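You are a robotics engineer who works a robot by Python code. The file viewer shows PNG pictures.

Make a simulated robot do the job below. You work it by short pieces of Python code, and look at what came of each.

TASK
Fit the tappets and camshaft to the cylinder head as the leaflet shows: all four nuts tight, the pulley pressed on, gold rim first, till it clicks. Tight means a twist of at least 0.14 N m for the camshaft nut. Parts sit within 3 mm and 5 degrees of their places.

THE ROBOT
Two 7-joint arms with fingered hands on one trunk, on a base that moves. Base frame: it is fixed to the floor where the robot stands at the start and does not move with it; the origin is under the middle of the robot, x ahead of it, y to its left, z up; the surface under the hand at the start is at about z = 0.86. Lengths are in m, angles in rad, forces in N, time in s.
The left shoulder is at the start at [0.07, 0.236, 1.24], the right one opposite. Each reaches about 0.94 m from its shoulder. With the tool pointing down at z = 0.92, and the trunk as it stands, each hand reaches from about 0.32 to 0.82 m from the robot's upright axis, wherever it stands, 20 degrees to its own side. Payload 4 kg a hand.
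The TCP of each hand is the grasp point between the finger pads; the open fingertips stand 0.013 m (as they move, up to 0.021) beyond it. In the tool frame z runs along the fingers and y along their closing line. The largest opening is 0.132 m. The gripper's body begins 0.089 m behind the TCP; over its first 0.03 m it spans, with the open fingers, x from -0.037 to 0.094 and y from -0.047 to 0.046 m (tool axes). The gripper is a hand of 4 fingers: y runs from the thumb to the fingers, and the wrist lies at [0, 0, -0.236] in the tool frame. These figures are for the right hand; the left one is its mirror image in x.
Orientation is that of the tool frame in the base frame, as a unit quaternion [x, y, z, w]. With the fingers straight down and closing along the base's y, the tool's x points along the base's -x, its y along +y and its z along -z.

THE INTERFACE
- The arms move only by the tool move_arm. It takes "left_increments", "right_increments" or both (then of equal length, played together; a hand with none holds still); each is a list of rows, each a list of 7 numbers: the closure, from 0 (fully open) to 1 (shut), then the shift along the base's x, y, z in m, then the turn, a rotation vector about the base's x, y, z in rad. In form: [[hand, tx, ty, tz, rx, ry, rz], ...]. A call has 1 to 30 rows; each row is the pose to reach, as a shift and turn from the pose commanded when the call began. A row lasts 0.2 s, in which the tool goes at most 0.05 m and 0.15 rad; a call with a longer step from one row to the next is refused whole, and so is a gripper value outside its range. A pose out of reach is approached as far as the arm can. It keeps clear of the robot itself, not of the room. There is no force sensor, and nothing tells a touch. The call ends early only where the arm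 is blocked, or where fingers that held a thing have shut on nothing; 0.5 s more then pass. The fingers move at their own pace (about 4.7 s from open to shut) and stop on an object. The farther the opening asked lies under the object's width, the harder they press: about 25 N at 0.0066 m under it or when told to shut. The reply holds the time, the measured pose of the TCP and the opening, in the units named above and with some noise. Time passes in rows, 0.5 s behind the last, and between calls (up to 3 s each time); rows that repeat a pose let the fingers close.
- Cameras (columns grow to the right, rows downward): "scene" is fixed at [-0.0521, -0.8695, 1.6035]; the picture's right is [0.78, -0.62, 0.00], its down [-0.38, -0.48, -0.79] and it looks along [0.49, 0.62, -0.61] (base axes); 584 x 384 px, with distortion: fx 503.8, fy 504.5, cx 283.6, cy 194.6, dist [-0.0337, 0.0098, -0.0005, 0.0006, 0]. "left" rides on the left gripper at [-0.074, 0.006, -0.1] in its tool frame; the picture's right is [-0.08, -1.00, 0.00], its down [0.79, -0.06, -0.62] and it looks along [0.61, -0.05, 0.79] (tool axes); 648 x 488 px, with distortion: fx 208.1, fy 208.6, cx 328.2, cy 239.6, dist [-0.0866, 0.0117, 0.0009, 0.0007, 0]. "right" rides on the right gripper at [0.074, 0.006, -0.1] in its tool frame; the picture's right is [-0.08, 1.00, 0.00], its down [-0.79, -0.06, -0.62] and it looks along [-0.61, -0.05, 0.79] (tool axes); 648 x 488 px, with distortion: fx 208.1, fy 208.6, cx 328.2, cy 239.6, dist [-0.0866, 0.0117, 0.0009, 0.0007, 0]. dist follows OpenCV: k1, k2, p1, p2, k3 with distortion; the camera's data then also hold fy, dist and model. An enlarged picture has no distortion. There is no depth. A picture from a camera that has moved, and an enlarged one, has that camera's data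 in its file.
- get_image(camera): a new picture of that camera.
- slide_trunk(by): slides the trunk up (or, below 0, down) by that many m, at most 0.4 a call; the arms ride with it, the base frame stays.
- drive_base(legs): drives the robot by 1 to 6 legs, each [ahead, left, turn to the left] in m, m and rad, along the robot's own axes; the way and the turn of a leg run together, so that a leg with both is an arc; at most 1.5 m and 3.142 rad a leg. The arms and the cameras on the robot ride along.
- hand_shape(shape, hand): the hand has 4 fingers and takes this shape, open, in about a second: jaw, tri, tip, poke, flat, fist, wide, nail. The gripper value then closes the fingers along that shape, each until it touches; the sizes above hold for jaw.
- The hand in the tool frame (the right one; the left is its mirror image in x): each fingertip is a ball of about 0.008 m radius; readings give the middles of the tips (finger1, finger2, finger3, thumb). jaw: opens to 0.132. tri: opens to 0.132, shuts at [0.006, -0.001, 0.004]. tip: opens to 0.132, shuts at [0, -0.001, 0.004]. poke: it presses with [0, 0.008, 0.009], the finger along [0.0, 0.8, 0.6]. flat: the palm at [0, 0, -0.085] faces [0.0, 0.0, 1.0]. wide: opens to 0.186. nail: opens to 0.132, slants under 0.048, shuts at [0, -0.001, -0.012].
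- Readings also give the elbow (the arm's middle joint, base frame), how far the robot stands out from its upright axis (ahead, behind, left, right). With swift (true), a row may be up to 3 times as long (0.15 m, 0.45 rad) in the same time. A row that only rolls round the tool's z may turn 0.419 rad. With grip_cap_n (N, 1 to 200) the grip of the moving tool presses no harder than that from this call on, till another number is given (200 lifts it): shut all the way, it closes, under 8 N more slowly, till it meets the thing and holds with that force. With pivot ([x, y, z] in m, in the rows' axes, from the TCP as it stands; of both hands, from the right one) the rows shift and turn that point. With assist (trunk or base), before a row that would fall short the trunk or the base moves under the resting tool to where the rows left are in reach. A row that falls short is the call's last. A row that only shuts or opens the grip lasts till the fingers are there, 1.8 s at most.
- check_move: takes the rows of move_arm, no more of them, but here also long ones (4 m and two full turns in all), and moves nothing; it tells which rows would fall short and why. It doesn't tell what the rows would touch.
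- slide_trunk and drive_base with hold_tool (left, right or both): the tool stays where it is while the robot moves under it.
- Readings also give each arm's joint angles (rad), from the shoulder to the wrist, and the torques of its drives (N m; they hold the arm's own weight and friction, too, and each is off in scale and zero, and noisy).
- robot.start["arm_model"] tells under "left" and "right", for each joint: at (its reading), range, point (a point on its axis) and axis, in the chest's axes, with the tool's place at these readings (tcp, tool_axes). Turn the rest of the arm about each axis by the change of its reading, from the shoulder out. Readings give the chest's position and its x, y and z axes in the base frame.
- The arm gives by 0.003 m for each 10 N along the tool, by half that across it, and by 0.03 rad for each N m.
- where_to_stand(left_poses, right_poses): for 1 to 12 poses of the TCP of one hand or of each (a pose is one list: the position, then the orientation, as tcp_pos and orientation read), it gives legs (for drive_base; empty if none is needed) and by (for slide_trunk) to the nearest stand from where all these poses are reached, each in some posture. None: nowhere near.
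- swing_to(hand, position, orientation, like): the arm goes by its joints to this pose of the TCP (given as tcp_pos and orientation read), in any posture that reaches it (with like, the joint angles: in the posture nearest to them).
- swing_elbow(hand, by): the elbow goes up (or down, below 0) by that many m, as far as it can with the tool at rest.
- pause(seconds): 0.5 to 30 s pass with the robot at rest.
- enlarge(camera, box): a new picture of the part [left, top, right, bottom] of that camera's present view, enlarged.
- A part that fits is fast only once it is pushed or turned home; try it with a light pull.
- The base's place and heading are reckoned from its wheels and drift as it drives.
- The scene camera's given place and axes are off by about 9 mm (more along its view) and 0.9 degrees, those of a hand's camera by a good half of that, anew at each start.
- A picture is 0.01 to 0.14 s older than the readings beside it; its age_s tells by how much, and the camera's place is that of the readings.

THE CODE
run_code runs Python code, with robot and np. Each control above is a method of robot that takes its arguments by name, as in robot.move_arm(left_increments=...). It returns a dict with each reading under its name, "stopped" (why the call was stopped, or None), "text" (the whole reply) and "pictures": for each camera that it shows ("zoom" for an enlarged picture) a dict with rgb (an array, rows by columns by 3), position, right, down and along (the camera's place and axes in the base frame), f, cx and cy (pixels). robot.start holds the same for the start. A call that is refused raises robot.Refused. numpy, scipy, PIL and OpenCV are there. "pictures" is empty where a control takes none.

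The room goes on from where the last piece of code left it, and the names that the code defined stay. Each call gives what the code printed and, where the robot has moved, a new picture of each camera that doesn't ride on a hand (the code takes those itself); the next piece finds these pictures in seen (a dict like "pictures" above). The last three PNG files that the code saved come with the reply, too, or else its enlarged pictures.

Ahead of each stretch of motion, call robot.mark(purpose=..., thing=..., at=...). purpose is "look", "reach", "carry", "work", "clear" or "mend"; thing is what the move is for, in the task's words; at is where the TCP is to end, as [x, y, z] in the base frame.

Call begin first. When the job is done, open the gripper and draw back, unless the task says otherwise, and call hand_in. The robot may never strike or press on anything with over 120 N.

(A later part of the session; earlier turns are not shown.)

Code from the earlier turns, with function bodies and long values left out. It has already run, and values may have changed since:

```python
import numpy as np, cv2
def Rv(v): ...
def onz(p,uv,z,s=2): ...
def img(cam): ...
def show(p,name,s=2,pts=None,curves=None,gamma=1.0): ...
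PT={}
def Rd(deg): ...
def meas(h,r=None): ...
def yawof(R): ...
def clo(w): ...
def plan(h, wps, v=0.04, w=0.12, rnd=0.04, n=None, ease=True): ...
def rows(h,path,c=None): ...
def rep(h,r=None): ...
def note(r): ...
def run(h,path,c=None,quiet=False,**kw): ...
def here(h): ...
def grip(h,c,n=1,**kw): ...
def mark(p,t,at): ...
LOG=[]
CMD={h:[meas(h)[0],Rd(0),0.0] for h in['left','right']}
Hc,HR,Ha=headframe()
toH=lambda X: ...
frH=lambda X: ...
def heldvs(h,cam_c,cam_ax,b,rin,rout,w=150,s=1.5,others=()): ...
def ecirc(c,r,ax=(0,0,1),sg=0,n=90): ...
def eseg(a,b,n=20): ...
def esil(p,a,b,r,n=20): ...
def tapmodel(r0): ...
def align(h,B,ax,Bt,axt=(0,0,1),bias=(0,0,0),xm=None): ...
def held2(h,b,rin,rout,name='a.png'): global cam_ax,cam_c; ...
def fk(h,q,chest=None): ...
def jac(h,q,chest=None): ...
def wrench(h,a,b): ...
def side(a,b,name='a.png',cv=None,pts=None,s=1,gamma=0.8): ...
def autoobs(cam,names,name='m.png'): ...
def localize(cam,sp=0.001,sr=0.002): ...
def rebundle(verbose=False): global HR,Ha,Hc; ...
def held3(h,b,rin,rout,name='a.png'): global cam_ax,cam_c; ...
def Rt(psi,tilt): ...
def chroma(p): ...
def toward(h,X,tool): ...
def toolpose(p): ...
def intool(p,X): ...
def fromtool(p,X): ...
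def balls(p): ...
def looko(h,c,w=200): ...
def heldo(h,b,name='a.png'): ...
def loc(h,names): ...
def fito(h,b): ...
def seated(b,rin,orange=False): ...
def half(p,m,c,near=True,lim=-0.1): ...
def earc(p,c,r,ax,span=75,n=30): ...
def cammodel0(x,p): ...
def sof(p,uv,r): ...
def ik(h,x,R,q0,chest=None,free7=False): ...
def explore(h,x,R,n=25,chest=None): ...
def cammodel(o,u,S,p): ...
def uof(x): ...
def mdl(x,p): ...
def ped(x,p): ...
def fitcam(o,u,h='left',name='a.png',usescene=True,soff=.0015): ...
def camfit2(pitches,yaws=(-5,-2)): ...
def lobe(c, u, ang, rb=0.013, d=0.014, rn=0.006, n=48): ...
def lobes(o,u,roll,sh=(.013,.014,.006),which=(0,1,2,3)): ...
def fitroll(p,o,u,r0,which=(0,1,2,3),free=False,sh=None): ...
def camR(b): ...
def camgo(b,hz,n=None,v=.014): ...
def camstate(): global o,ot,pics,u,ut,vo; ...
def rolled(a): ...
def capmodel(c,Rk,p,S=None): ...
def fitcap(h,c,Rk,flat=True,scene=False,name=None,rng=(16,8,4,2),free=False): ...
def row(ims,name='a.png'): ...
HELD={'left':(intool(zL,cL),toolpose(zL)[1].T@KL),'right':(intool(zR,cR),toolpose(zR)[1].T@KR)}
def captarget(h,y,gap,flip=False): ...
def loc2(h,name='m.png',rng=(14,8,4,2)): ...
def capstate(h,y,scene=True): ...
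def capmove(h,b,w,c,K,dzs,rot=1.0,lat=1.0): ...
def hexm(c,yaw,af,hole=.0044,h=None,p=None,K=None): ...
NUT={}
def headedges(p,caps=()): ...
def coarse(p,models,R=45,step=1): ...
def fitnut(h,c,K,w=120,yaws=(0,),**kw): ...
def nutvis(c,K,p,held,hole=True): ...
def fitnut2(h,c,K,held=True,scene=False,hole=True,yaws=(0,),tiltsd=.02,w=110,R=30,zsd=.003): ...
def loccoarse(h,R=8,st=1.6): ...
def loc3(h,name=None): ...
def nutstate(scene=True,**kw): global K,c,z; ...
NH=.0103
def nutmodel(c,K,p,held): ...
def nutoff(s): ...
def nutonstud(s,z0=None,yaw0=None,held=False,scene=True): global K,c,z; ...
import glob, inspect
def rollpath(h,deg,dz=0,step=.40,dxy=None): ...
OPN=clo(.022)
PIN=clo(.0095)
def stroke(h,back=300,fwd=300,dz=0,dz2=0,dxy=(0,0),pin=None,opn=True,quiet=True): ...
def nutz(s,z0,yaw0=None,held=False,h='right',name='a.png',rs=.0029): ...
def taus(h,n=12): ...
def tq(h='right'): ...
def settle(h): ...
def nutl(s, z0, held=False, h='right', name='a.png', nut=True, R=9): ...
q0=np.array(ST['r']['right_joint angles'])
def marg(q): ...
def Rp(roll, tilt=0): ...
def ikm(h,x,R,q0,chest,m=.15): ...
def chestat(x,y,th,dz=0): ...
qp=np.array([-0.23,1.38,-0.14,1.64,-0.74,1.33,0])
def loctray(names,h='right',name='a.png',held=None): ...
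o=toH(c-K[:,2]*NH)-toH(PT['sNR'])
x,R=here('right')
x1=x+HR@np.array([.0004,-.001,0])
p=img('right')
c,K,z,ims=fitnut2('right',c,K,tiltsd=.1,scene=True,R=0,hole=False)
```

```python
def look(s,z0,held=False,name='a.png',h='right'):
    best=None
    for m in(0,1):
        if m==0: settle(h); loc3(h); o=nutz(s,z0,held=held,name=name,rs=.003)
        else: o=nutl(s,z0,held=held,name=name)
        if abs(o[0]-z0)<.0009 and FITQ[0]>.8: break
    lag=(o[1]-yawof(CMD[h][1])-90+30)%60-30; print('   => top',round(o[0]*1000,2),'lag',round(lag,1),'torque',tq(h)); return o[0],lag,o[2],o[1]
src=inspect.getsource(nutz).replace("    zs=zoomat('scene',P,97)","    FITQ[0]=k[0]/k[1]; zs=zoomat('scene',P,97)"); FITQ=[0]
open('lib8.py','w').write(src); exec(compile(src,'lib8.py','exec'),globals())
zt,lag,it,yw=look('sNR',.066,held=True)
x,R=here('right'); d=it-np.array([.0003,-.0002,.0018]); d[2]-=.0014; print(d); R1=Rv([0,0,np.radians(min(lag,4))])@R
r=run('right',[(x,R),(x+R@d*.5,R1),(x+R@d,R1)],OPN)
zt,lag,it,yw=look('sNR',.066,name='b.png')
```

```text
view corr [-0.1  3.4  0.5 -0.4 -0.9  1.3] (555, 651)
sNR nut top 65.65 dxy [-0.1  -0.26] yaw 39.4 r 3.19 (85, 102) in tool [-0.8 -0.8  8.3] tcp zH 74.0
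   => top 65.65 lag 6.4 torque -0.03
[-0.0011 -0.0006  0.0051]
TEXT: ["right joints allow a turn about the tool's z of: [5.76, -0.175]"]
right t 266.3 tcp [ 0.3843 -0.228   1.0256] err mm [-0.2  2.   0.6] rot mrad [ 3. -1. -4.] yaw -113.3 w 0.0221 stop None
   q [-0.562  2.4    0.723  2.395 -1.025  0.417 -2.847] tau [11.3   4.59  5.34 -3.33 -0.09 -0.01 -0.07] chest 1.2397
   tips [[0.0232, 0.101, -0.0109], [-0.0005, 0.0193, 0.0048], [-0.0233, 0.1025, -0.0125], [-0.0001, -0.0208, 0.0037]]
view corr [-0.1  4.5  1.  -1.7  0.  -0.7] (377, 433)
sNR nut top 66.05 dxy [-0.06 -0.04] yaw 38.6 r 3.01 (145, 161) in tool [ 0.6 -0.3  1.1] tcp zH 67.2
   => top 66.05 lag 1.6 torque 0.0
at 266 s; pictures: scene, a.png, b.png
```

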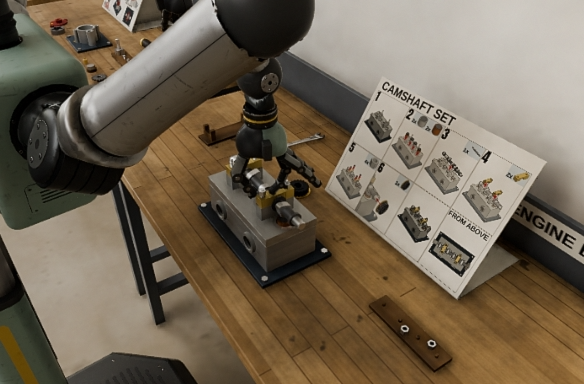

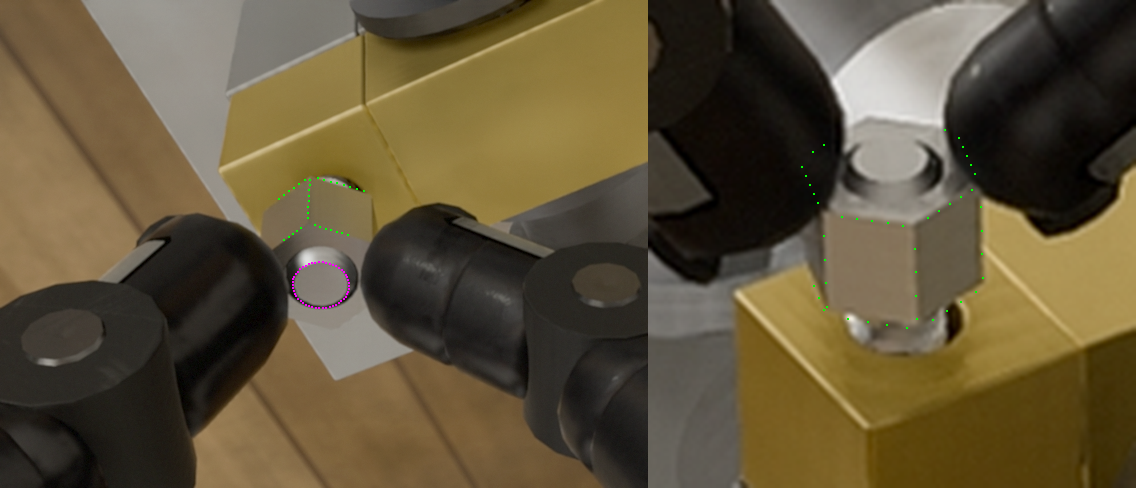

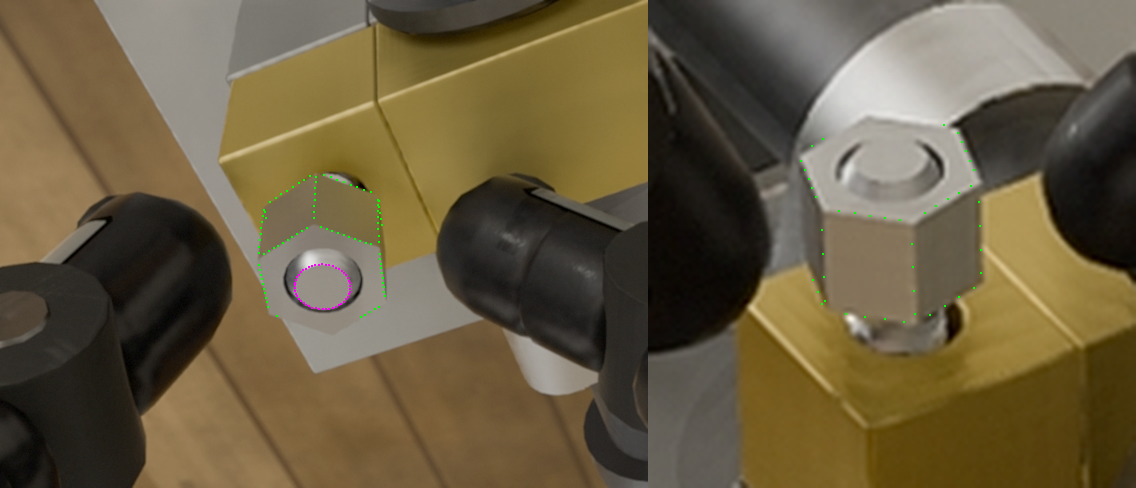

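```python
def stroke(h,back=300,fwd=300,dz=0,dz2=0,dxy=(0,0),pin=None,opn=True,quiet=True,**kw):
    x,R=here(h); P=[];C=[]
    d=np.r_[dxy,dz]; n=int(np.ceil(np.radians(abs(back))/.41))
    for k in range(1,n+1): P.append((x+d*k/n,Rv([0,0,np.radians(back)*k/n])@R)); C.append(OPN)
    if P: x,R=P[-1]
    P.append((x,R)); C.append(pin or PIN)
    n=int(np.ceil(np.radians(fwd)/.41))
    for k in range(1,n+1): P.append((x+np.array([0,0,dz2])*k/n,Rv([0,0,-np.radians(fwd)*k/n])@R)); C.append(pin or PIN)
    if opn: P.append(P[-1]); C.append(OPN)
    r=run(h,P,C,quiet=quiet,**kw); assert not r['stopped']; return r
Y0={'sFR':28.6,'sNR':38.6}
mark('work','camshaft nut',CMD['right'][0])
r=stroke('right',back=0,fwd=303,dz2=-.0008)
zt,lag,it,yw=look('sNR',.065); assert zt<.0655
r=stroke('right',back=300+lag,fwd=302,dz=-min(max(zt+it[2]-.0659,0),.001),quiet=False)
zt,lag,it,yw=look('sNR',.064,name='b.png')
```

```text
TEXT: ["right joints allow a turn about the tool's z of: [0.524, -5.411]"]
view corr [-0.3  3.1  0.7  0.5 -2.3  2.2] (556, 768)
sNR nut top 65.04 dxy [ 0.04 -0.07] yaw 37.6 r 3.0 (148, 161) in tool [1.9 0.8 0.7] tcp zH 65.7
   => top 65.04 lag 3.6 torque 0.0
TEXT: ["right joints allow a turn about the tool's z of: [0.524, -5.411]"]
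right t 278.7 tcp [ 0.384  -0.2292  1.0253] err mm [-0.5  0.8  1.1] rot mrad [ 4. -2.  1.] yaw -54.4 w 0.0244 stop None
   q [-0.696  2.314  0.897  2.388 -1.176  0.393  2.393] tau [11.72  5.03  6.12 -3.39 -0.03  0.1  -0.12] chest 1.2384
   tips [[0.0234, 0.1023, -0.0126], [0.001, 0.0175, 0.0038], [-0.0231, 0.1032, -0.0115], [0.0, -0.0207, 0.0017]]
view corr [-0.7  2.3 -0.2  1.  -1.9 -1.8] (541, 763)
sNR nut top 64.29 dxy [ 0.01 -0.04] yaw 47.3 r 2.99 (142, 159) in tool [1.8 0.7 0.6] tcp zH 64.9
   => top 64.29 lag 11.7 torque -0.05
at 279 s; pictures: scene, a.png, b.png
```

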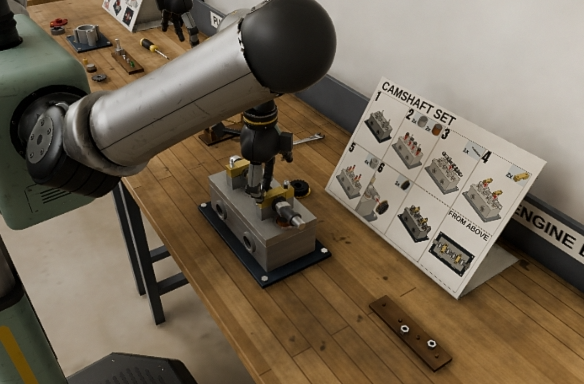

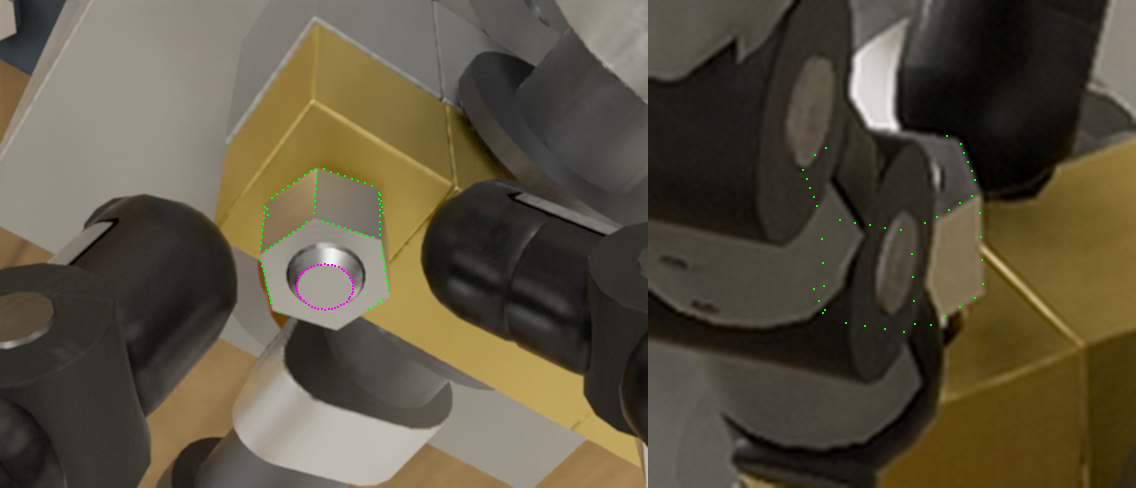

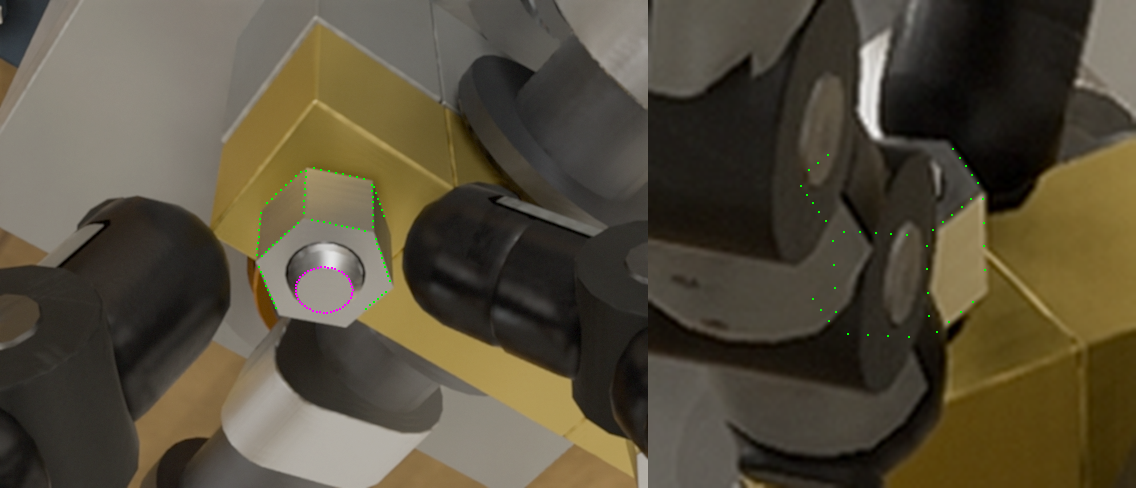

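```python
OPN=clo(.024)
x,R=here('right'); x1=x+R@np.array([.0007,.0004,-.001])
def stroke(h,back=300,fwd=300,d=(0,0,0),dz2=0,pin=None,opn=True,quiet=True,**kw):
    x,R=here(h); P=[];C=[]; d=np.array(d,float); n=int(np.ceil(np.radians(abs(back))/.415))
    for k in range(1,n+1): P.append((x+d*min(1,k/(5 if d[2]>0 else n)),Rv([0,0,np.radians(back)*k/n])@R)); C.append(OPN)
    if P: x,R=P[-1]
    P.append((x,R)); C.append(pin or PIN)
    n=int(np.ceil(np.radians(fwd)/.415))
    for k in range(1,n+1): P.append((x+np.array([0,0,dz2])*k/n,Rv([0,0,-np.radians(fwd)*k/n])@R)); C.append(pin or PIN)
    if opn: P.append(P[-1]); C.append(OPN)
    r=run(h,P,C,quiet=quiet,**kw); assert not r['stopped']; return r
r=stroke('right',back=303,fwd=318,d=x1-x,quiet=False,grip_cap_n=200)
zt,lag,it,yw=look('sNR',.0632)
```

```text
TEXT: ["right joints allow a turn about the tool's z of: [0.349, -5.585]"]
right t 286.8 tcp [ 0.3813 -0.2287  1.0257] err mm [-3.1  0.5  0.5] rot mrad [-1.  3.  3.] yaw -69.2 w 0.0235 stop None
   q [-0.7    2.316  0.908  2.386 -1.185  0.401  2.655] tau [11.48  5.03  6.06 -3.13  0.04  0.05 -0.08] chest 1.2379
   tips [[0.0225, 0.1035, -0.0123], [0.0001, 0.0204, 0.0053], [-0.0229, 0.1005, -0.0099], [-0.0007, -0.0212, 0.0042]]
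view corr [-0.9  2.9  0.4  0.5 -1.4  0.7] (375, 488)
sNR nut top 63.23 dxy [0. 0.] yaw 30.1 r 2.97 (153, 164) in tool [1.2 0.8 2.7] tcp zH 66.0
   => top 63.23 lag 9.5 torque -0.01
at 287 s; pictures: scene, a.png
```

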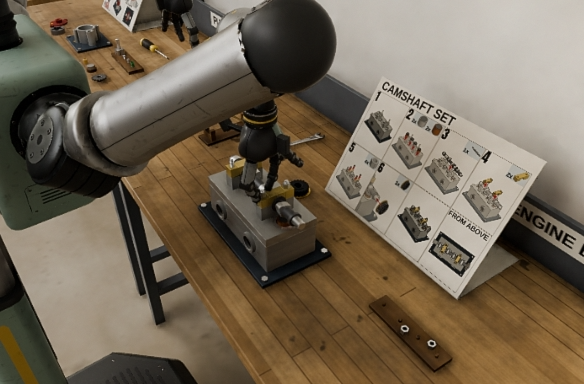

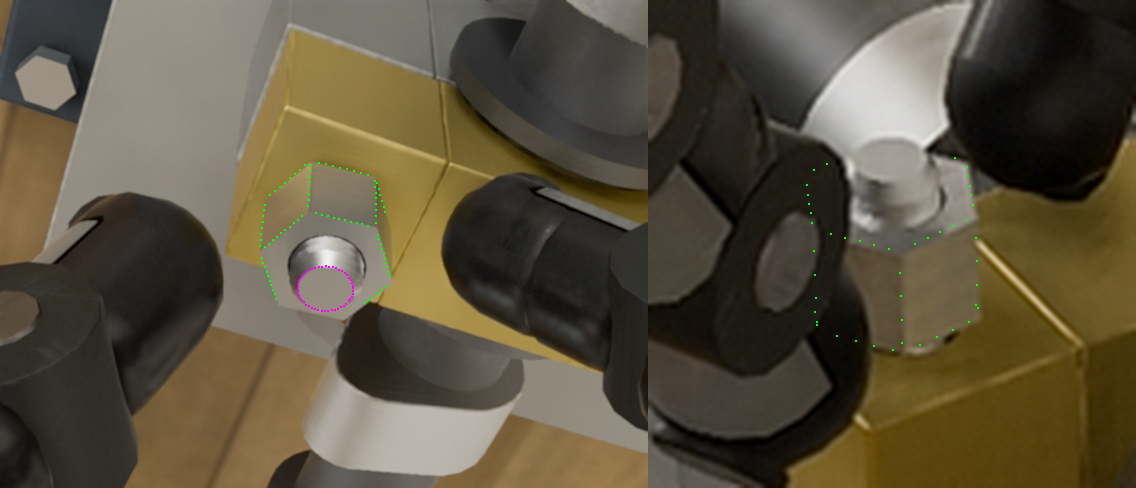

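```python
r=stroke('right',back=300+lag,fwd=297,d=(0,0,-.0002))
zt,lag,it,yw=look('sNR',.0622,name='b.png'); assert zt<.0626 and abs(lag)<7
r=stroke('right',back=300+lag,fwd=300,d=(0,0,float(np.clip(.0658-zt-it[2],-.0003,.0006))),dz2=-.0003,quiet=False)
zt,lag,it,yw=look('sNR',.0612)
```

```text
TEXT: ["right joints allow a turn about the tool's z of: [0.524, -5.411]"]
view corr [-1.   3.2  0.5  0.6 -0.5  1.6] (584, 788)
sNR nut top 62.12 dxy [ 0.03 -0.06] yaw 39.8 r 3.01 (153, 164) in tool [0.7 0.6 4.8] tcp zH 66.9
   => top 62.12 lag 6.6 torque -0.03
TEXT: ["right joints allow a turn about the tool's z of: [0.698, -5.236]"]
right t 303.0 tcp [ 0.3819 -0.2281  1.0247] err mm [-2.5  1.1  0.3] rot mrad [-0.  4.  1.] yaw -50.2 w 0.0278 stop None
   q [-0.698  2.32   0.901  2.389 -1.176  0.394  2.328] tau [11.2   4.95  6.15 -3.15  0.07  0.03 -0.09] chest 1.2389
   tips [[0.022, 0.1018, -0.011], [-0.0001, 0.0226, 0.0056], [-0.0228, 0.0971, -0.0064], [-0.0001, -0.0214, 0.0027]]
view corr [-1.6  3.1  1.7 -0.3 -1.4  1.1] (593, 847)
sNR nut top 61.19 dxy [ 0.03 -0.02] yaw 43.2 r 3.0 (143, 168) in tool [0.3 1.3 3.8] tcp zH 65.0
   => top 61.19 lag 3.4 torque -0.02
at 303 s; pictures: scene, b.png, a.png
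```

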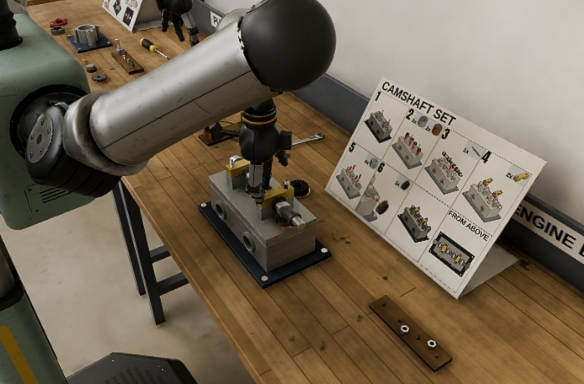

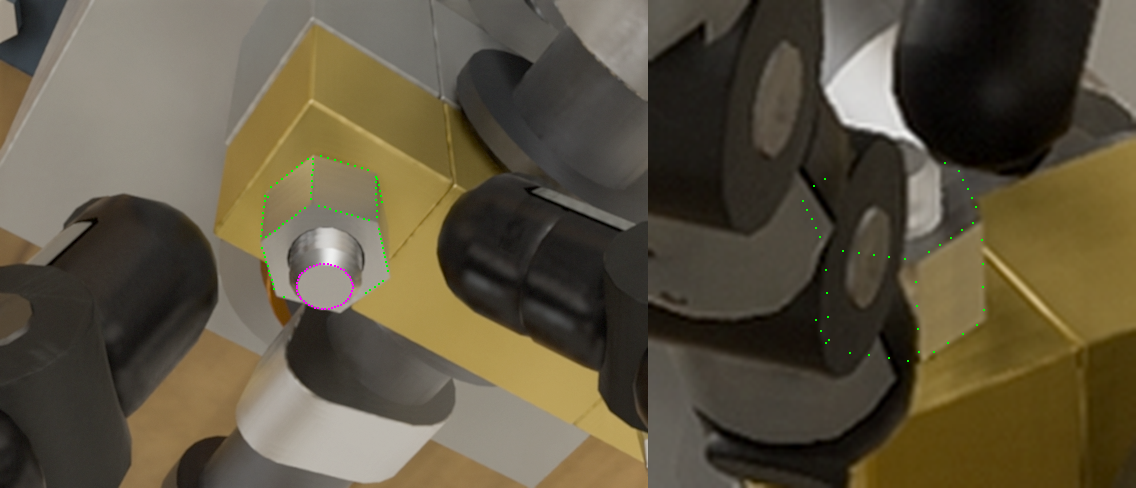

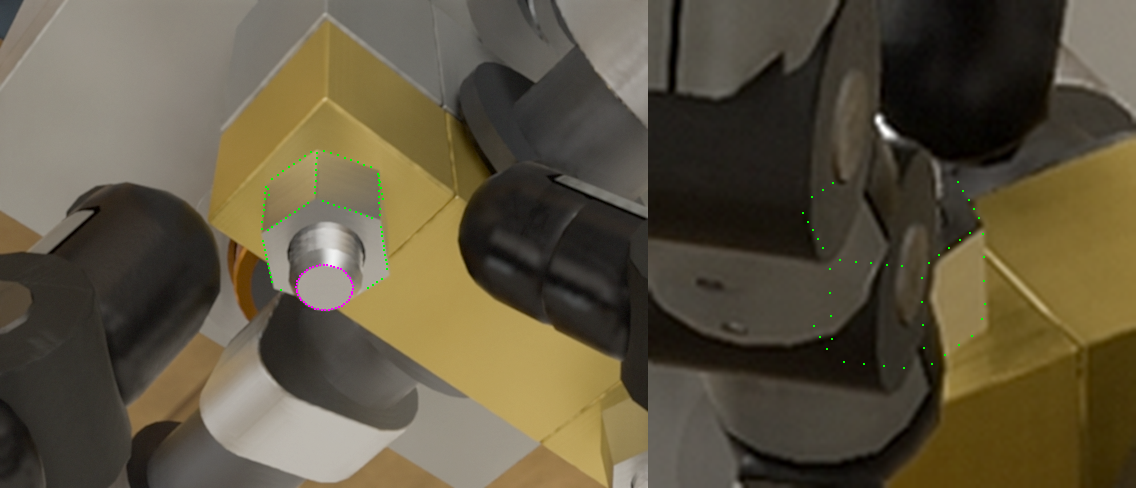

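```python
def windback(h,deg,d=(0,0,0)):
    x,R=here(h); n=int(np.ceil(np.radians(abs(deg))/.40)); d=np.array(d,float)
    return run(h,[(x+d*min(1,k/2),Rv([0,0,np.radians(deg)*k/n])@R) for k in range(1,n+1)],OPN,quiet=True)
r=windback('right',180+lag,(0,0,.0008))
zt,lag,it,yw=look('sNR',.0612)
```

```text
TEXT: ["right joints allow a turn about the tool's z of: [3.84, -2.094]"]
view corr [-0.9  2.1  1.4  0.4 -2.2 -8.6] (464, 608)
sNR nut top 61.07 dxy [-0.03 -0.01] yaw 43.2 r 3.03 (141, 166) in tool [0.1 0.6 4.7] tcp zH 65.8
   => top 61.07 lag 0.0 torque -0.02
at 305 s; pictures: scene, a.png
```

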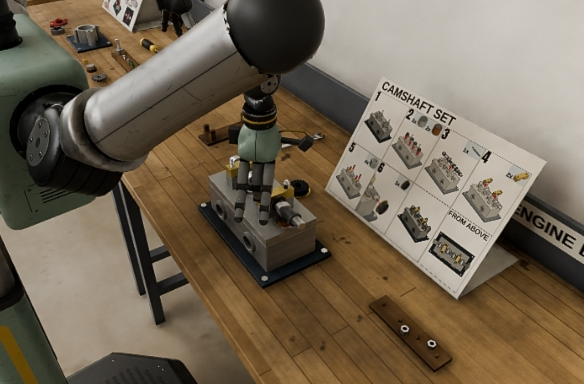

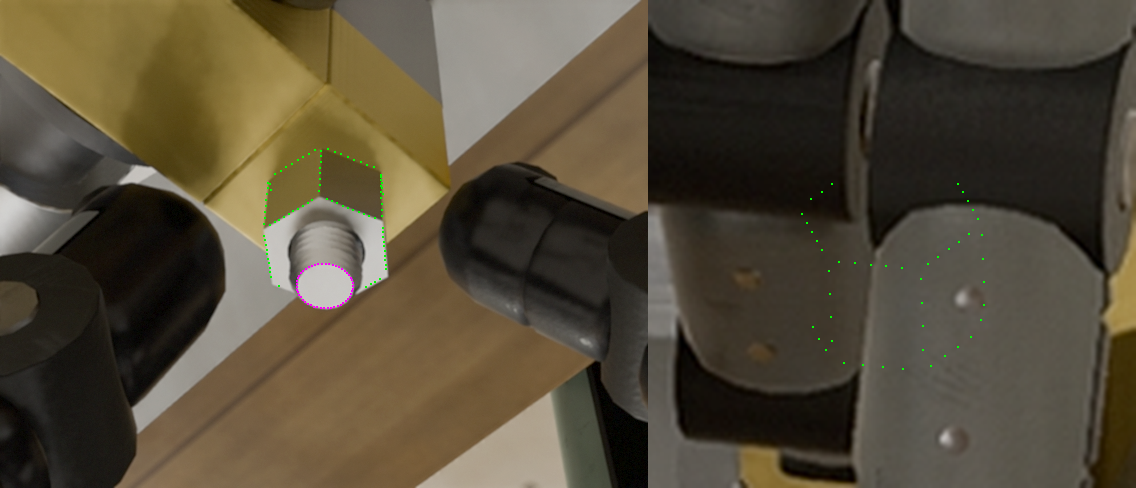

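```python
def tgrip(it,zt,deg,press=.003):
    x,R=here('right'); x1=x+R@np.array([it[0]-.0003,it[1]-.0001,zt+it[2]-.0650]); x2=x1-[0,0,press]; n=int(np.ceil(deg/12))
    P=[(x1,R),(x1,R),(x2,R),(x2,R)]+[(x2,Rv([0,0,-np.radians(deg)*k/n])@R) for k in range(1,n+1)]
    return run('right',P,[OPN,PIN,PIN]+[1]*(n+1))
L0=LOG[-1]; r=tgrip(it,zt,32)
zt,lag,it,yw=look('sNR',.061,held=True); print(wrench('right',L0,LOG[-1]))
```

```text
TEXT: ["right joints allow a turn about the tool's z of: [3.316, -2.618]"]
right t 307.8 tcp [ 0.3844 -0.2286  1.0233] err mm [0.4 0.8 1.8] rot mrad [ 3. -3.  3.] yaw 101.4 w 0.0133 stop None
   q [-0.641  2.351  0.817  2.395 -1.108  0.394 -0.314] tau [ 9.53  4.59  4.6  -2.72  0.41  0.13 -0.03] chest 1.2407
   tips [[0.0232, 0.0816, 0.0032], [-0.0008, 0.0112, 0.0031], [-0.0227, 0.0892, -0.0011], [-0.0003, -0.0123, 0.0018]]
view corr [ 2.1  4.4  1.5 -4.3  5.3  9.4] (411, 598)
sNR nut top 61.06 dxy [0.16 0.03] yaw 13.7 r 3.0 (100, 109) in tool [-0.5  1.2  3.6] tcp zH 64.7
   => top 61.06 lag 2.5 torque 0.04
[ 0.01  0.21  5.14 -0.63  0.11  0.06]
at 308 s; pictures: scene, a.png
```

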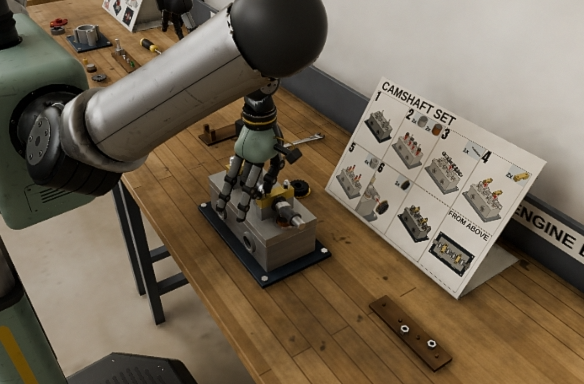

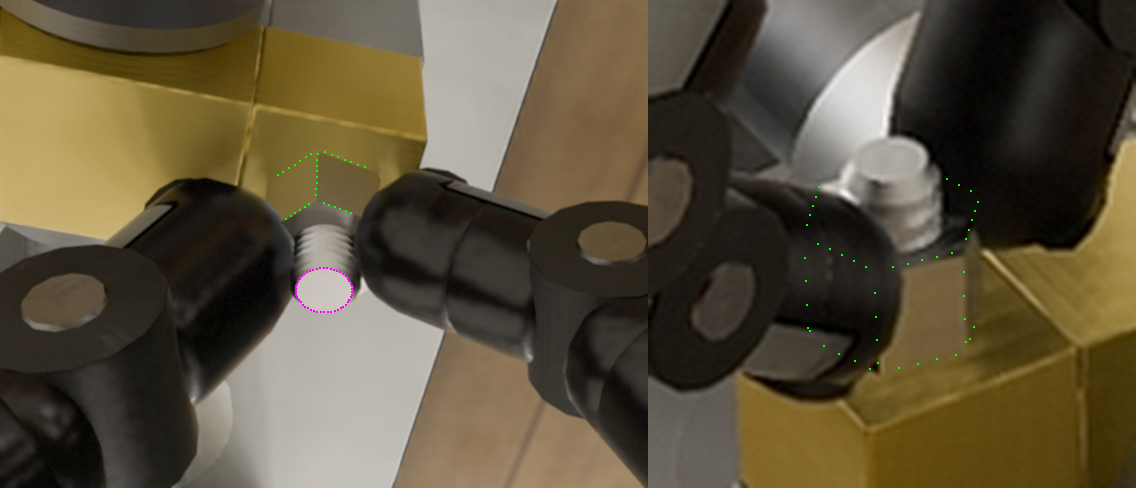

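```python
r=run('right',rollpath('right',-24,-.0015,step=.22))
zt,lag,it,yw=look('sNR',.061,held=True); print(wrench('right',L0,LOG[-1]))
```

```text
TEXT: ["right joints allow a turn about the tool's z of: [2.793, -3.142]"]
right t 308.6 tcp [ 0.3842 -0.2287  1.023 ] err mm [0.2 0.7 3. ] rot mrad [ 6. -1.  4.] yaw 77.4 w 0.0134 stop None
   q [-0.651  2.339  0.836  2.393 -1.124  0.396  0.098] tau [ 9.38  4.53  4.51 -2.35  0.51  0.16  0.03] chest 1.2408
   tips [[0.0226, 0.0796, 0.0034], [-0.0008, 0.0112, 0.0031], [-0.0227, 0.0892, -0.0011], [-0.0003, -0.0123, 0.0018]]
view corr [ 0.8  2.5  2.2 -3.2 -1.6 10.2] (477, 658)
sNR nut top 61.23 dxy [0.01 0.02] yaw 56.3 r 3.01 (93, 110) in tool [-0.5  1.3  3.2] tcp zH 64.5
   => top 61.23 lag 9.1 torque 0.1
[ 1.08 -0.25  5.91 -0.64  0.34  0.12]
at 309 s; pictures: scene, a.png
```

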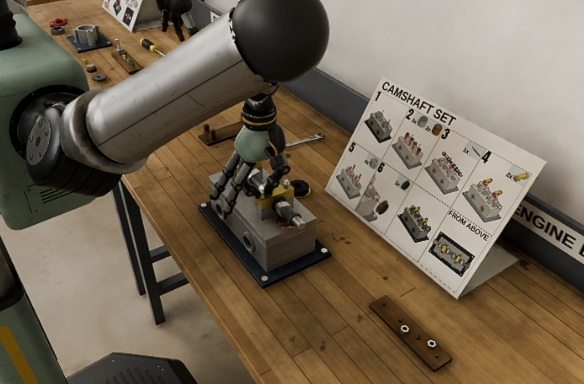

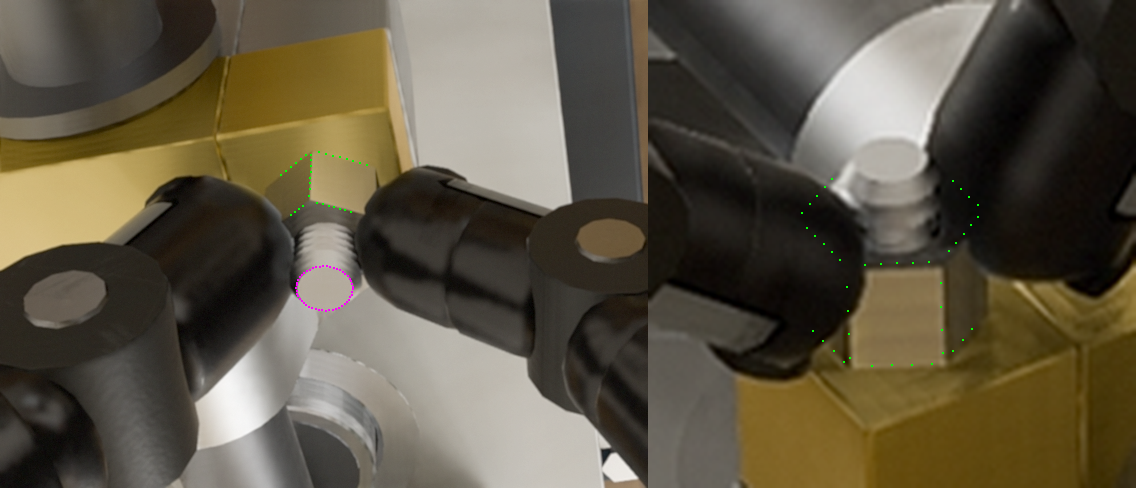

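```python
r=run('right',rollpath('right',-9,-.0005,step=.22))
zt,lag,it,yw=look('sNR',.061,held=True); print(wrench('right',L0,LOG[-1]))
```

```text
TEXT: ["right joints allow a turn about the tool's z of: [2.618, -3.142]"]
right t 309.4 tcp [ 0.3824 -0.23    1.0241] err mm [-1.6 -0.6  4.6] rot mrad [-2. -4.  5.] yaw 68.5 w 0.0133 stop None
   q [-0.653  2.344  0.834  2.393 -1.126  0.393  0.258] tau [ 8.56  5.5   4.38 -1.82  0.8  -0.02  0.08] chest 1.2408
   tips [[0.0226, 0.0796, 0.0034], [0.0004, 0.0119, 0.0034], [-0.0227, 0.0892, -0.0011], [-0.0003, -0.0123, 0.0018]]
view corr [0.1 1.3 0.3 1.5 1.8 5. ] (455, 607)
sNR nut top 61.07 dxy [-0.03  0.01] yaw 54.6 r 3.02 (96, 114) in tool [-1.5  1.6  3.1] tcp zH 64.2
   => top 61.07 lag 16.4 torque 0.15
[ 1.2  -3.17  9.27 -0.    0.56  0.17]
at 309 s; pictures: scene, a.png
```

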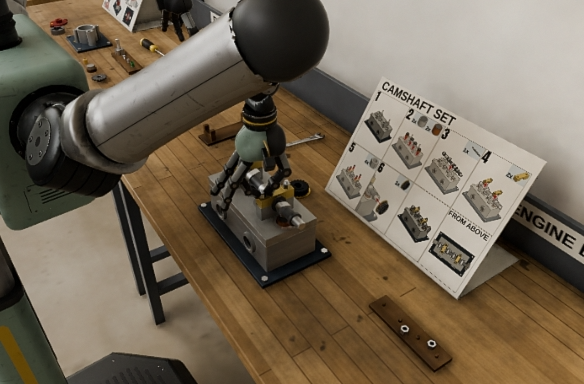

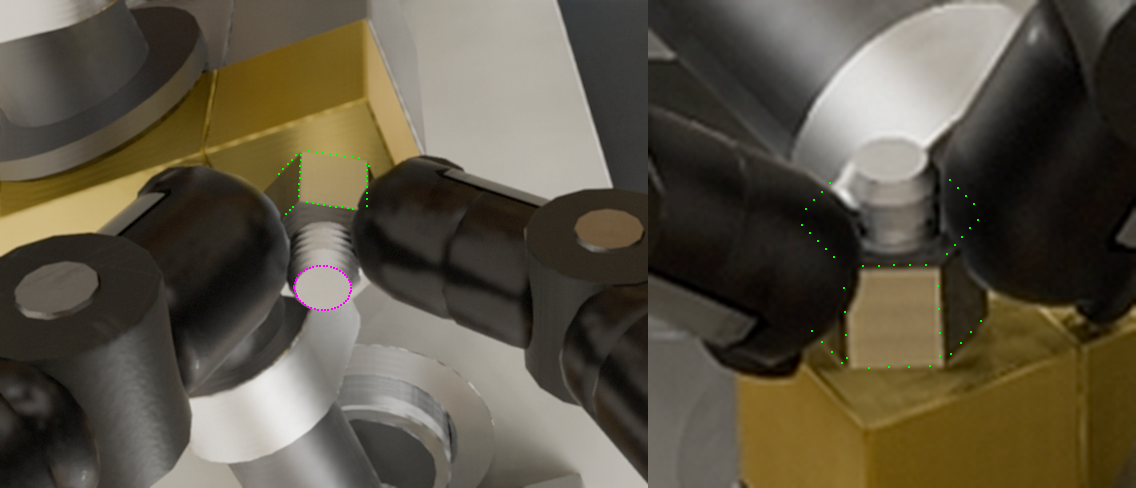

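```python
for i in range(2):
    r=robot.pause(seconds=.5); note(r); print(tq(),wrench('right',L0,LOG[-1]))
rep('right'); zt,lag,it,yw=look('sNR',.061,held=True)
```

```text
0.14 [ 0.45 -3.06  9.09 -0.28  0.41  0.16]
0.12 [ 0.09 -2.92  8.85 -0.37  0.34  0.14]
right t 310.4 tcp [ 0.3824 -0.23    1.0241] err mm [-1.6 -0.6  4.6] rot mrad [-2. -4.  3.] yaw 68.4 w 0.0133 stop None
   q [-0.651  2.344  0.834  2.393 -1.127  0.393  0.26 ] tau [ 8.29  4.75  4.66 -2.3   1.09 -0.02  0.05] chest 1.2408
   tips [[0.0226, 0.0796, 0.0034], [0.0004, 0.0119, 0.0034], [-0.0227, 0.0892, -0.0011], [-0.0003, -0.0123, 0.0018]]
view corr [ 2.   2.2  1.7 -5.6 14.2  2.6] (413, 626)
sNR nut top 61.75 dxy [0.59 0.17] yaw 54.0 r 3.48 (76, 98) in tool [-1.5  1.7  3. ] tcp zH 64.8
view [-0.4  1.8  0.2 -1.8  1.  -0.3] (282, 318)
sNR nut top 61.1 dxy [-0.09 -0.01] yaw 53.9 r 3.01 (96, 115) in tool [-1.5  1.6  2.9] tcp zH 64.0
   lag 15.5 torque 0.12
   => top 61.1 lag 15.7 torque 0.12
at 310 s; pictures: scene, a.png
```

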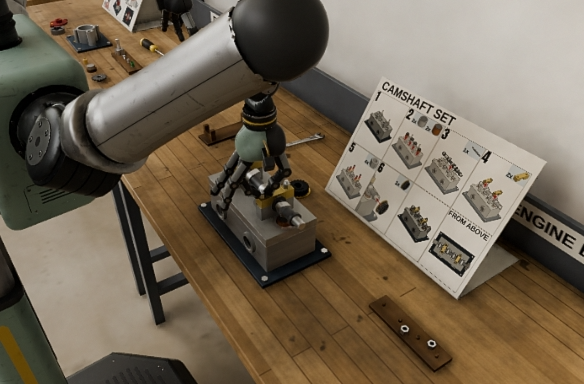

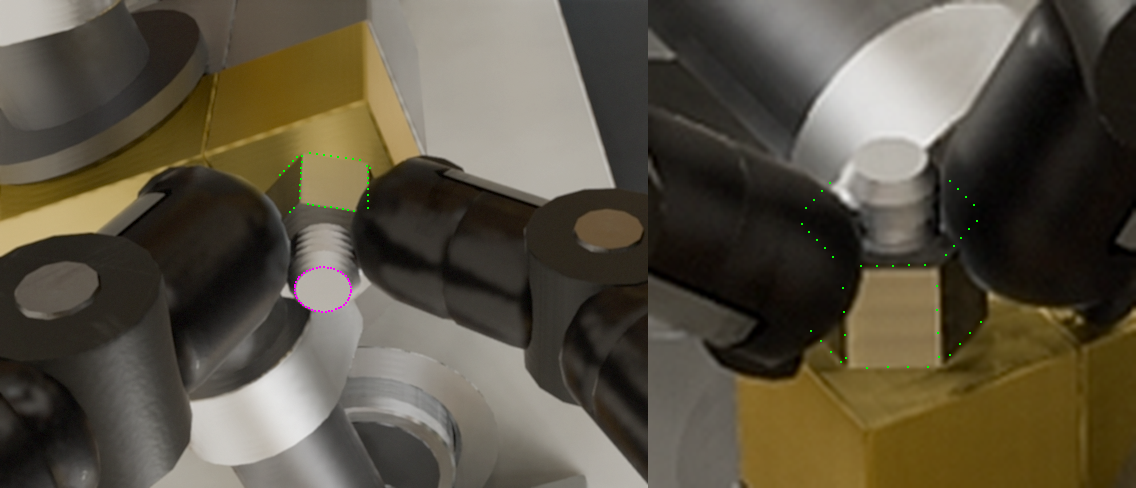

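```python
YEND={'sFR':40.6,'sNR':53.9}
n3=NUT['n3'][0]; mark('reach','camshaft nut',n3+[0,0,.003])
x,R=here('right'); P0=[(x+[0,0,.003],R),(x+[0,0,.006],R)]
sv=CMD['right']; CMD['right']=[P0[-1][0],R,sv[2]]
P=plan('right',[(x+[0,0,.045],R),(np.array([.43,-.43,1.05]),Rd(85)),(n3+[.001,-.003,.05],Rd(90))],v=.04,rnd=.07); CMD['right']=sv
r=grip('right',OPN,1,quiet=True)
r=run('right',P0[1:]+P,OPN)
ps=img('scene'); print('leg',onz(ps,(320,646),0),'table corner',onz(ps,(250,352),.862)); 
for zz in(.15,.25,.35): print(zz,onz(ps,(226,707),zz),onz(ps,(360,722),zz),onz(ps,(392,765),zz))
show(ps,'a.png',2)
```

```text
TEXT: ["right joints allow a turn about the tool's z of: [2.618, -3.142]"]
TEXT: ["right joints allow a turn about the tool's z of: [4.363, -2.094]"]
right t 315.5 tcp [ 0.458  -0.5532  0.9309] err mm [1.2 1.3 0.9] rot mrad [-0. -3. -3.] yaw 89.8 w 0.0241 stop None
   q [-0.569  2.082  0.108  1.667 -1.004  0.374 -1.183] tau [11.99 14.28  6.69 -2.75 -0.13  0.06 -0.05] chest 1.2406
   tips [[0.0229, 0.1003, -0.0097], [-0.0002, 0.0202, 0.0047], [-0.0225, 0.1018, -0.0121], [0.0002, -0.0218, 0.0046]]
leg [ 0.3234  0.4421 -0.    ] table corner [0.2618 0.2243 0.862 ]
0.15 [0.1014 0.3006 0.15  ] [0.2695 0.1356 0.15  ] [0.272  0.0328 0.15  ]
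0.25 [0.0907 0.2206 0.25  ] [0.2472 0.0669 0.25  ] [ 0.2496 -0.0289  0.25  ]
0.35 [0.0799 0.1406 0.35  ] [ 0.225  -0.0018  0.35  ] [ 0.2271 -0.0905  0.35  ]
at 316 s; pictures: scene, a.png
```

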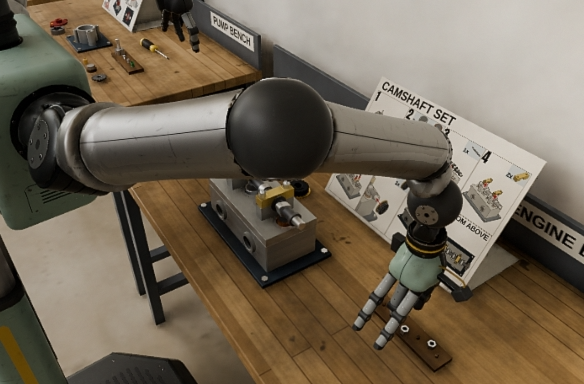

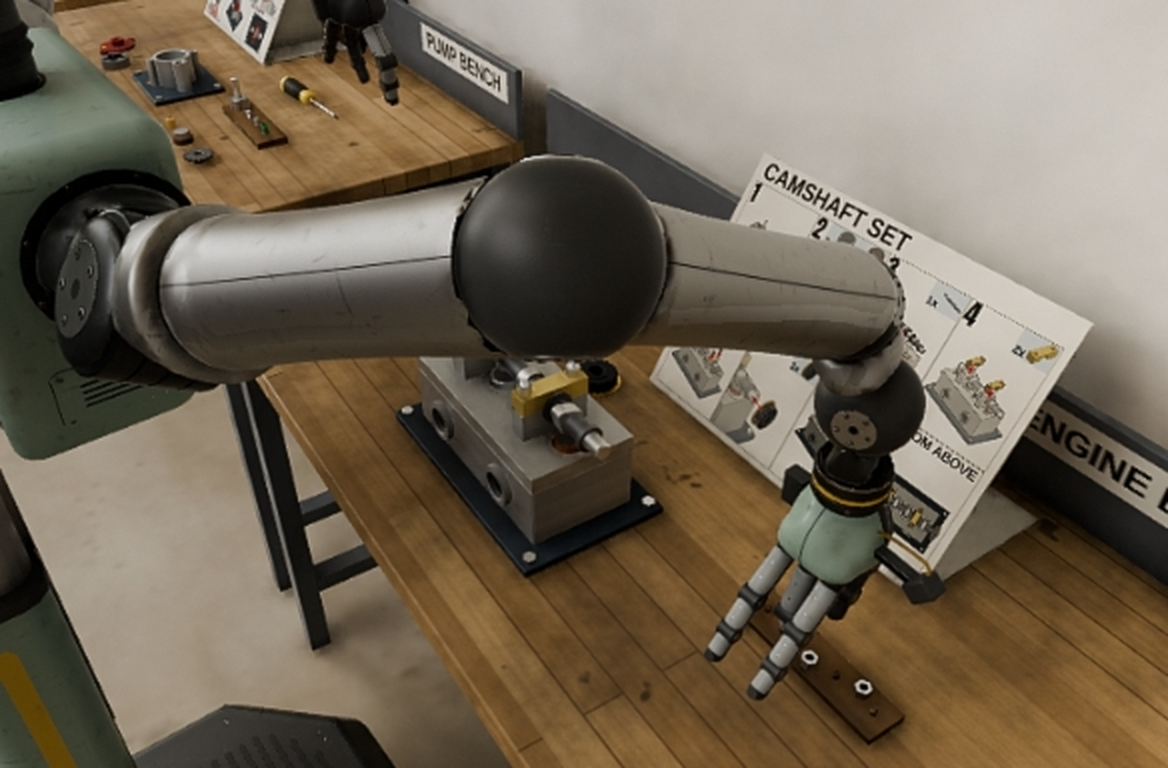

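```python
TG=[('sNR',PT['sNR'],Rd(90),q0),('sFL',PT['sFL'],Rd(90),q0),('sNL',PT['sNL'],Rd(90),q0),('n4',NUT['n4'][0],Rd(90),q0),('pul',PT['pul2'],Rd(180),q0),('press',frH([0,-.16,.03]),Rp(0),qp),('pre',frH([0,-.21,.03]),Rp(0),qp)]
for b in[(0,.1,8),(-.02,.1,8),(-.02,.12,8),(-.02,.1,10),(-.03,.1,12),(-.03,.08,12),(-.04,.08,14),(-.04,.06,15)]:
    out=[]
    for nm,X,R,qq in TG:
        q,e=ikm('right',X,R,qq,chestat(*b)); out.append('%s %s'%(nm,marg(q) if e<.001 else 'X%d'%(e*1000)))
    print(b,out)
```

```text
(0, 0.1, 8) ['sNR 0.08', 'sFL 0.25', 'sNL 0.06', 'n4 0.07', 'pul 0.05', 'press 0.23', 'pre 0.12']
(-0.02, 0.1, 8) ['sNR 0.15', 'sFL 0.26', 'sNL 0.13', 'n4 0.11', 'pul 0.02', 'press 0.25', 'pre 0.12']
(-0.02, 0.12, 8) ['sNR 0.17', 'sFL 0.28', 'sNL 0.12', 'n4 0.05', 'pul 0.05', 'press 0.2', 'pre 0.1']
(-0.02, 0.1, 10) ['sNR 0.13', 'sFL 0.28', 'sNL 0.1', 'n4 0.08', 'pul 0.06', 'press 0.21', 'pre 0.09']
(-0.03, 0.1, 12) ['sNR 0.14', 'sFL 0.3', 'sNL 0.11', 'n4 0.35', 'pul 0.08', 'press 0.17', 'pre 0.06']
(-0.03, 0.08, 12) ['sNR 0.12', 'sFL 0.28', 'sNL 0.11', 'n4 0.38', 'pul 0.06', 'press 0.22', 'pre 0.11']
(-0.04, 0.08, 14) ['sNR 0.13', 'sFL 0.29', 'sNL 0.12', 'n4 0.39', 'pul 0.08', 'press 0.18', 'pre 0.07']
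(-0.04, 0.06, 15) ['sNR 0.1', 'sFL 0.28', 'sNL 0.11', 'n4 0.34', 'pul 0.07', 'press 0.17', 'pre 0.09']
at 316 s; pictures: none, as the robot has not moved
```

```python
r=robot.drive_base(legs=[[-.019,.0885,float(np.radians(12))]],hold_tool='right'); note(r); print(r['text'])
def resync(h):
    x,R=meas(h); CMD[h]=[x,R,CMD[h][2]]
rep('right')
t=robot.check_move(right_increments=rows('right',[here('right')]))['text']; print(t)
itn=loctray(['n3','n4'])
```

```text
clock: 318.2
left_tcp_pos: [0.4313, 0.51, 1.1223]
left_orientation: [-0.059, 0.996, 0.003, 0.07]
left_grip_width: 0.0714
left_shape: tip
left_fingertips: [[-0.0231, 0.0998, -0.0101], [-0.0001, 0.0441, 0.0049], [0.0225, 0.1026, -0.0119], [-0.0009, -0.0451, 0.0041]]
left_joint angles: [2.487, 0.824, -2.276, 1.81, -1.353, 0.471, -2.372]
left_joint torques: [14.86, -8.43, 8.51, -4.84, 0.05, -0.14, -0.1]
left_elbow: [0.1101, 0.5995, 1.4276]
right_tcp_pos: [0.4541, -0.5525, 0.9313]
right_orientation: [0.707, -0.707, -0.001, 0.001]
right_grip_width: 0.0241
right_shape: tip
right_fingertips: [[0.0229, 0.1003, -0.0097], [-0.0002, 0.0202, 0.0047], [-0.0225, 0.1018, -0.0121], [0.0002, -0.0218, 0.0046]]
right_joint angles: [-0.145, 1.922, -0.412, 1.344, -1.087, 0.461, -1.524]
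right_joint torques: [6.9, 21.13, 6.25, -3.37, -0.09, -0.03, -0.07]
right_elbow: [0.1975, -0.4438, 1.3401]
trunk travel left (down, up): [-0.719, 0.221]
robot x, y, heading: [-0.0276, 0.0916, 0.208]
stands out: [0.62, 0.288, 0.557, 0.825]
chest position: [-0.0249, 0.0855, 1.2397]
chest axes: [[0.9787, 0.2051, -0.0027], [-0.2051, 0.9787, 0.0013], [0.0029, -0.0007, 1.0]]
right t 318.2 tcp [ 0.4541 -0.5525  0.9313] err mm [-2.7  2.   1.3] rot mrad [0. 3. 0.] yaw 90.0 w 0.0241 stop None
   q [-0.145  1.922 -0.412  1.344 -1.087  0.461 -1.524] tau [ 6.9  21.13  6.25 -3.37 -0.09 -0.03 -0.07] chest 1.2397
   tips [[0.0229, 0.1003, -0.0097], [-0.0002, 0.0202, 0.0047], [-0.0225, 0.1018, -0.0121], [0.0002, -0.0218, 0.0046]]
every row is in reach
right fingertips at the last pose, as now bent (base frame): [[0.355, -0.576, 0.941], [0.435, -0.553, 0.926], [0.353, -0.53, 0.943], [0.477, -0.553, 0.926]]
view [0.8 1.5 0.6 0.2 1.  2.4] (317, 358) n3 in tool [ 0.2  0.5 51.9]
at 318 s; pictures: scene, a.png
```

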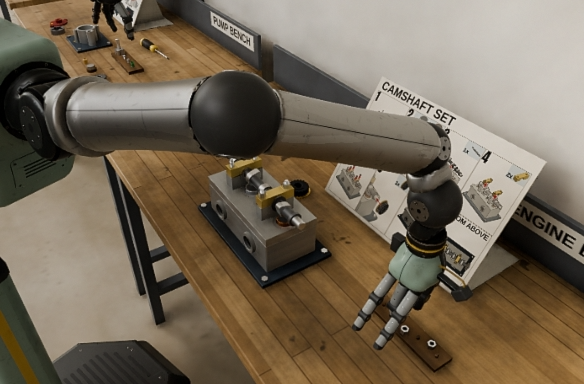

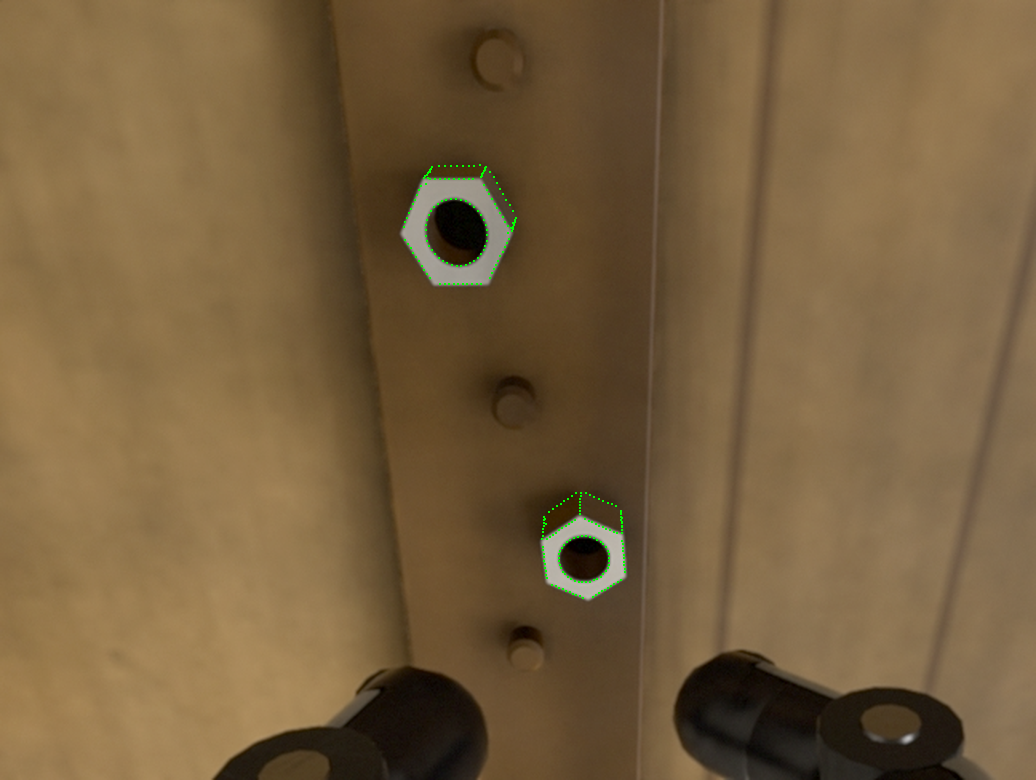

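```python
x,R=here('right'); r=run('right',plan('right',[(x+R@(itn-[.0003,-.0004,.005]),R)],v=.014),clo(.022))
itn=loctray(['n3','n4'])
```

```text
TEXT: ["right joints allow a turn about the tool's z of: [4.712, -2.618]"]
right t 319.5 tcp [ 0.4541 -0.5532  0.8849] err mm [-1.9  1.2  1.8] rot mrad [0. 3. 0.] yaw 90.0 w 0.0224 stop None
   q [-0.25   1.848 -0.356  1.319 -1.03   0.407 -1.515] tau [ 7.64 21.07  6.05 -2.88  0.04 -0.07 -0.07] chest 1.2397
   tips [[0.0229, 0.1003, -0.0097], [-0.0005, 0.0185, 0.0047], [-0.0225, 0.1018, -0.0121], [0.0002, -0.0214, 0.0041]]
view [0.9 1.8 2.  0.5 2.3 1.3] (327, 378) n3 in tool [0.1 0.4 6.1]
at 320 s; pictures: scene, a.png
```

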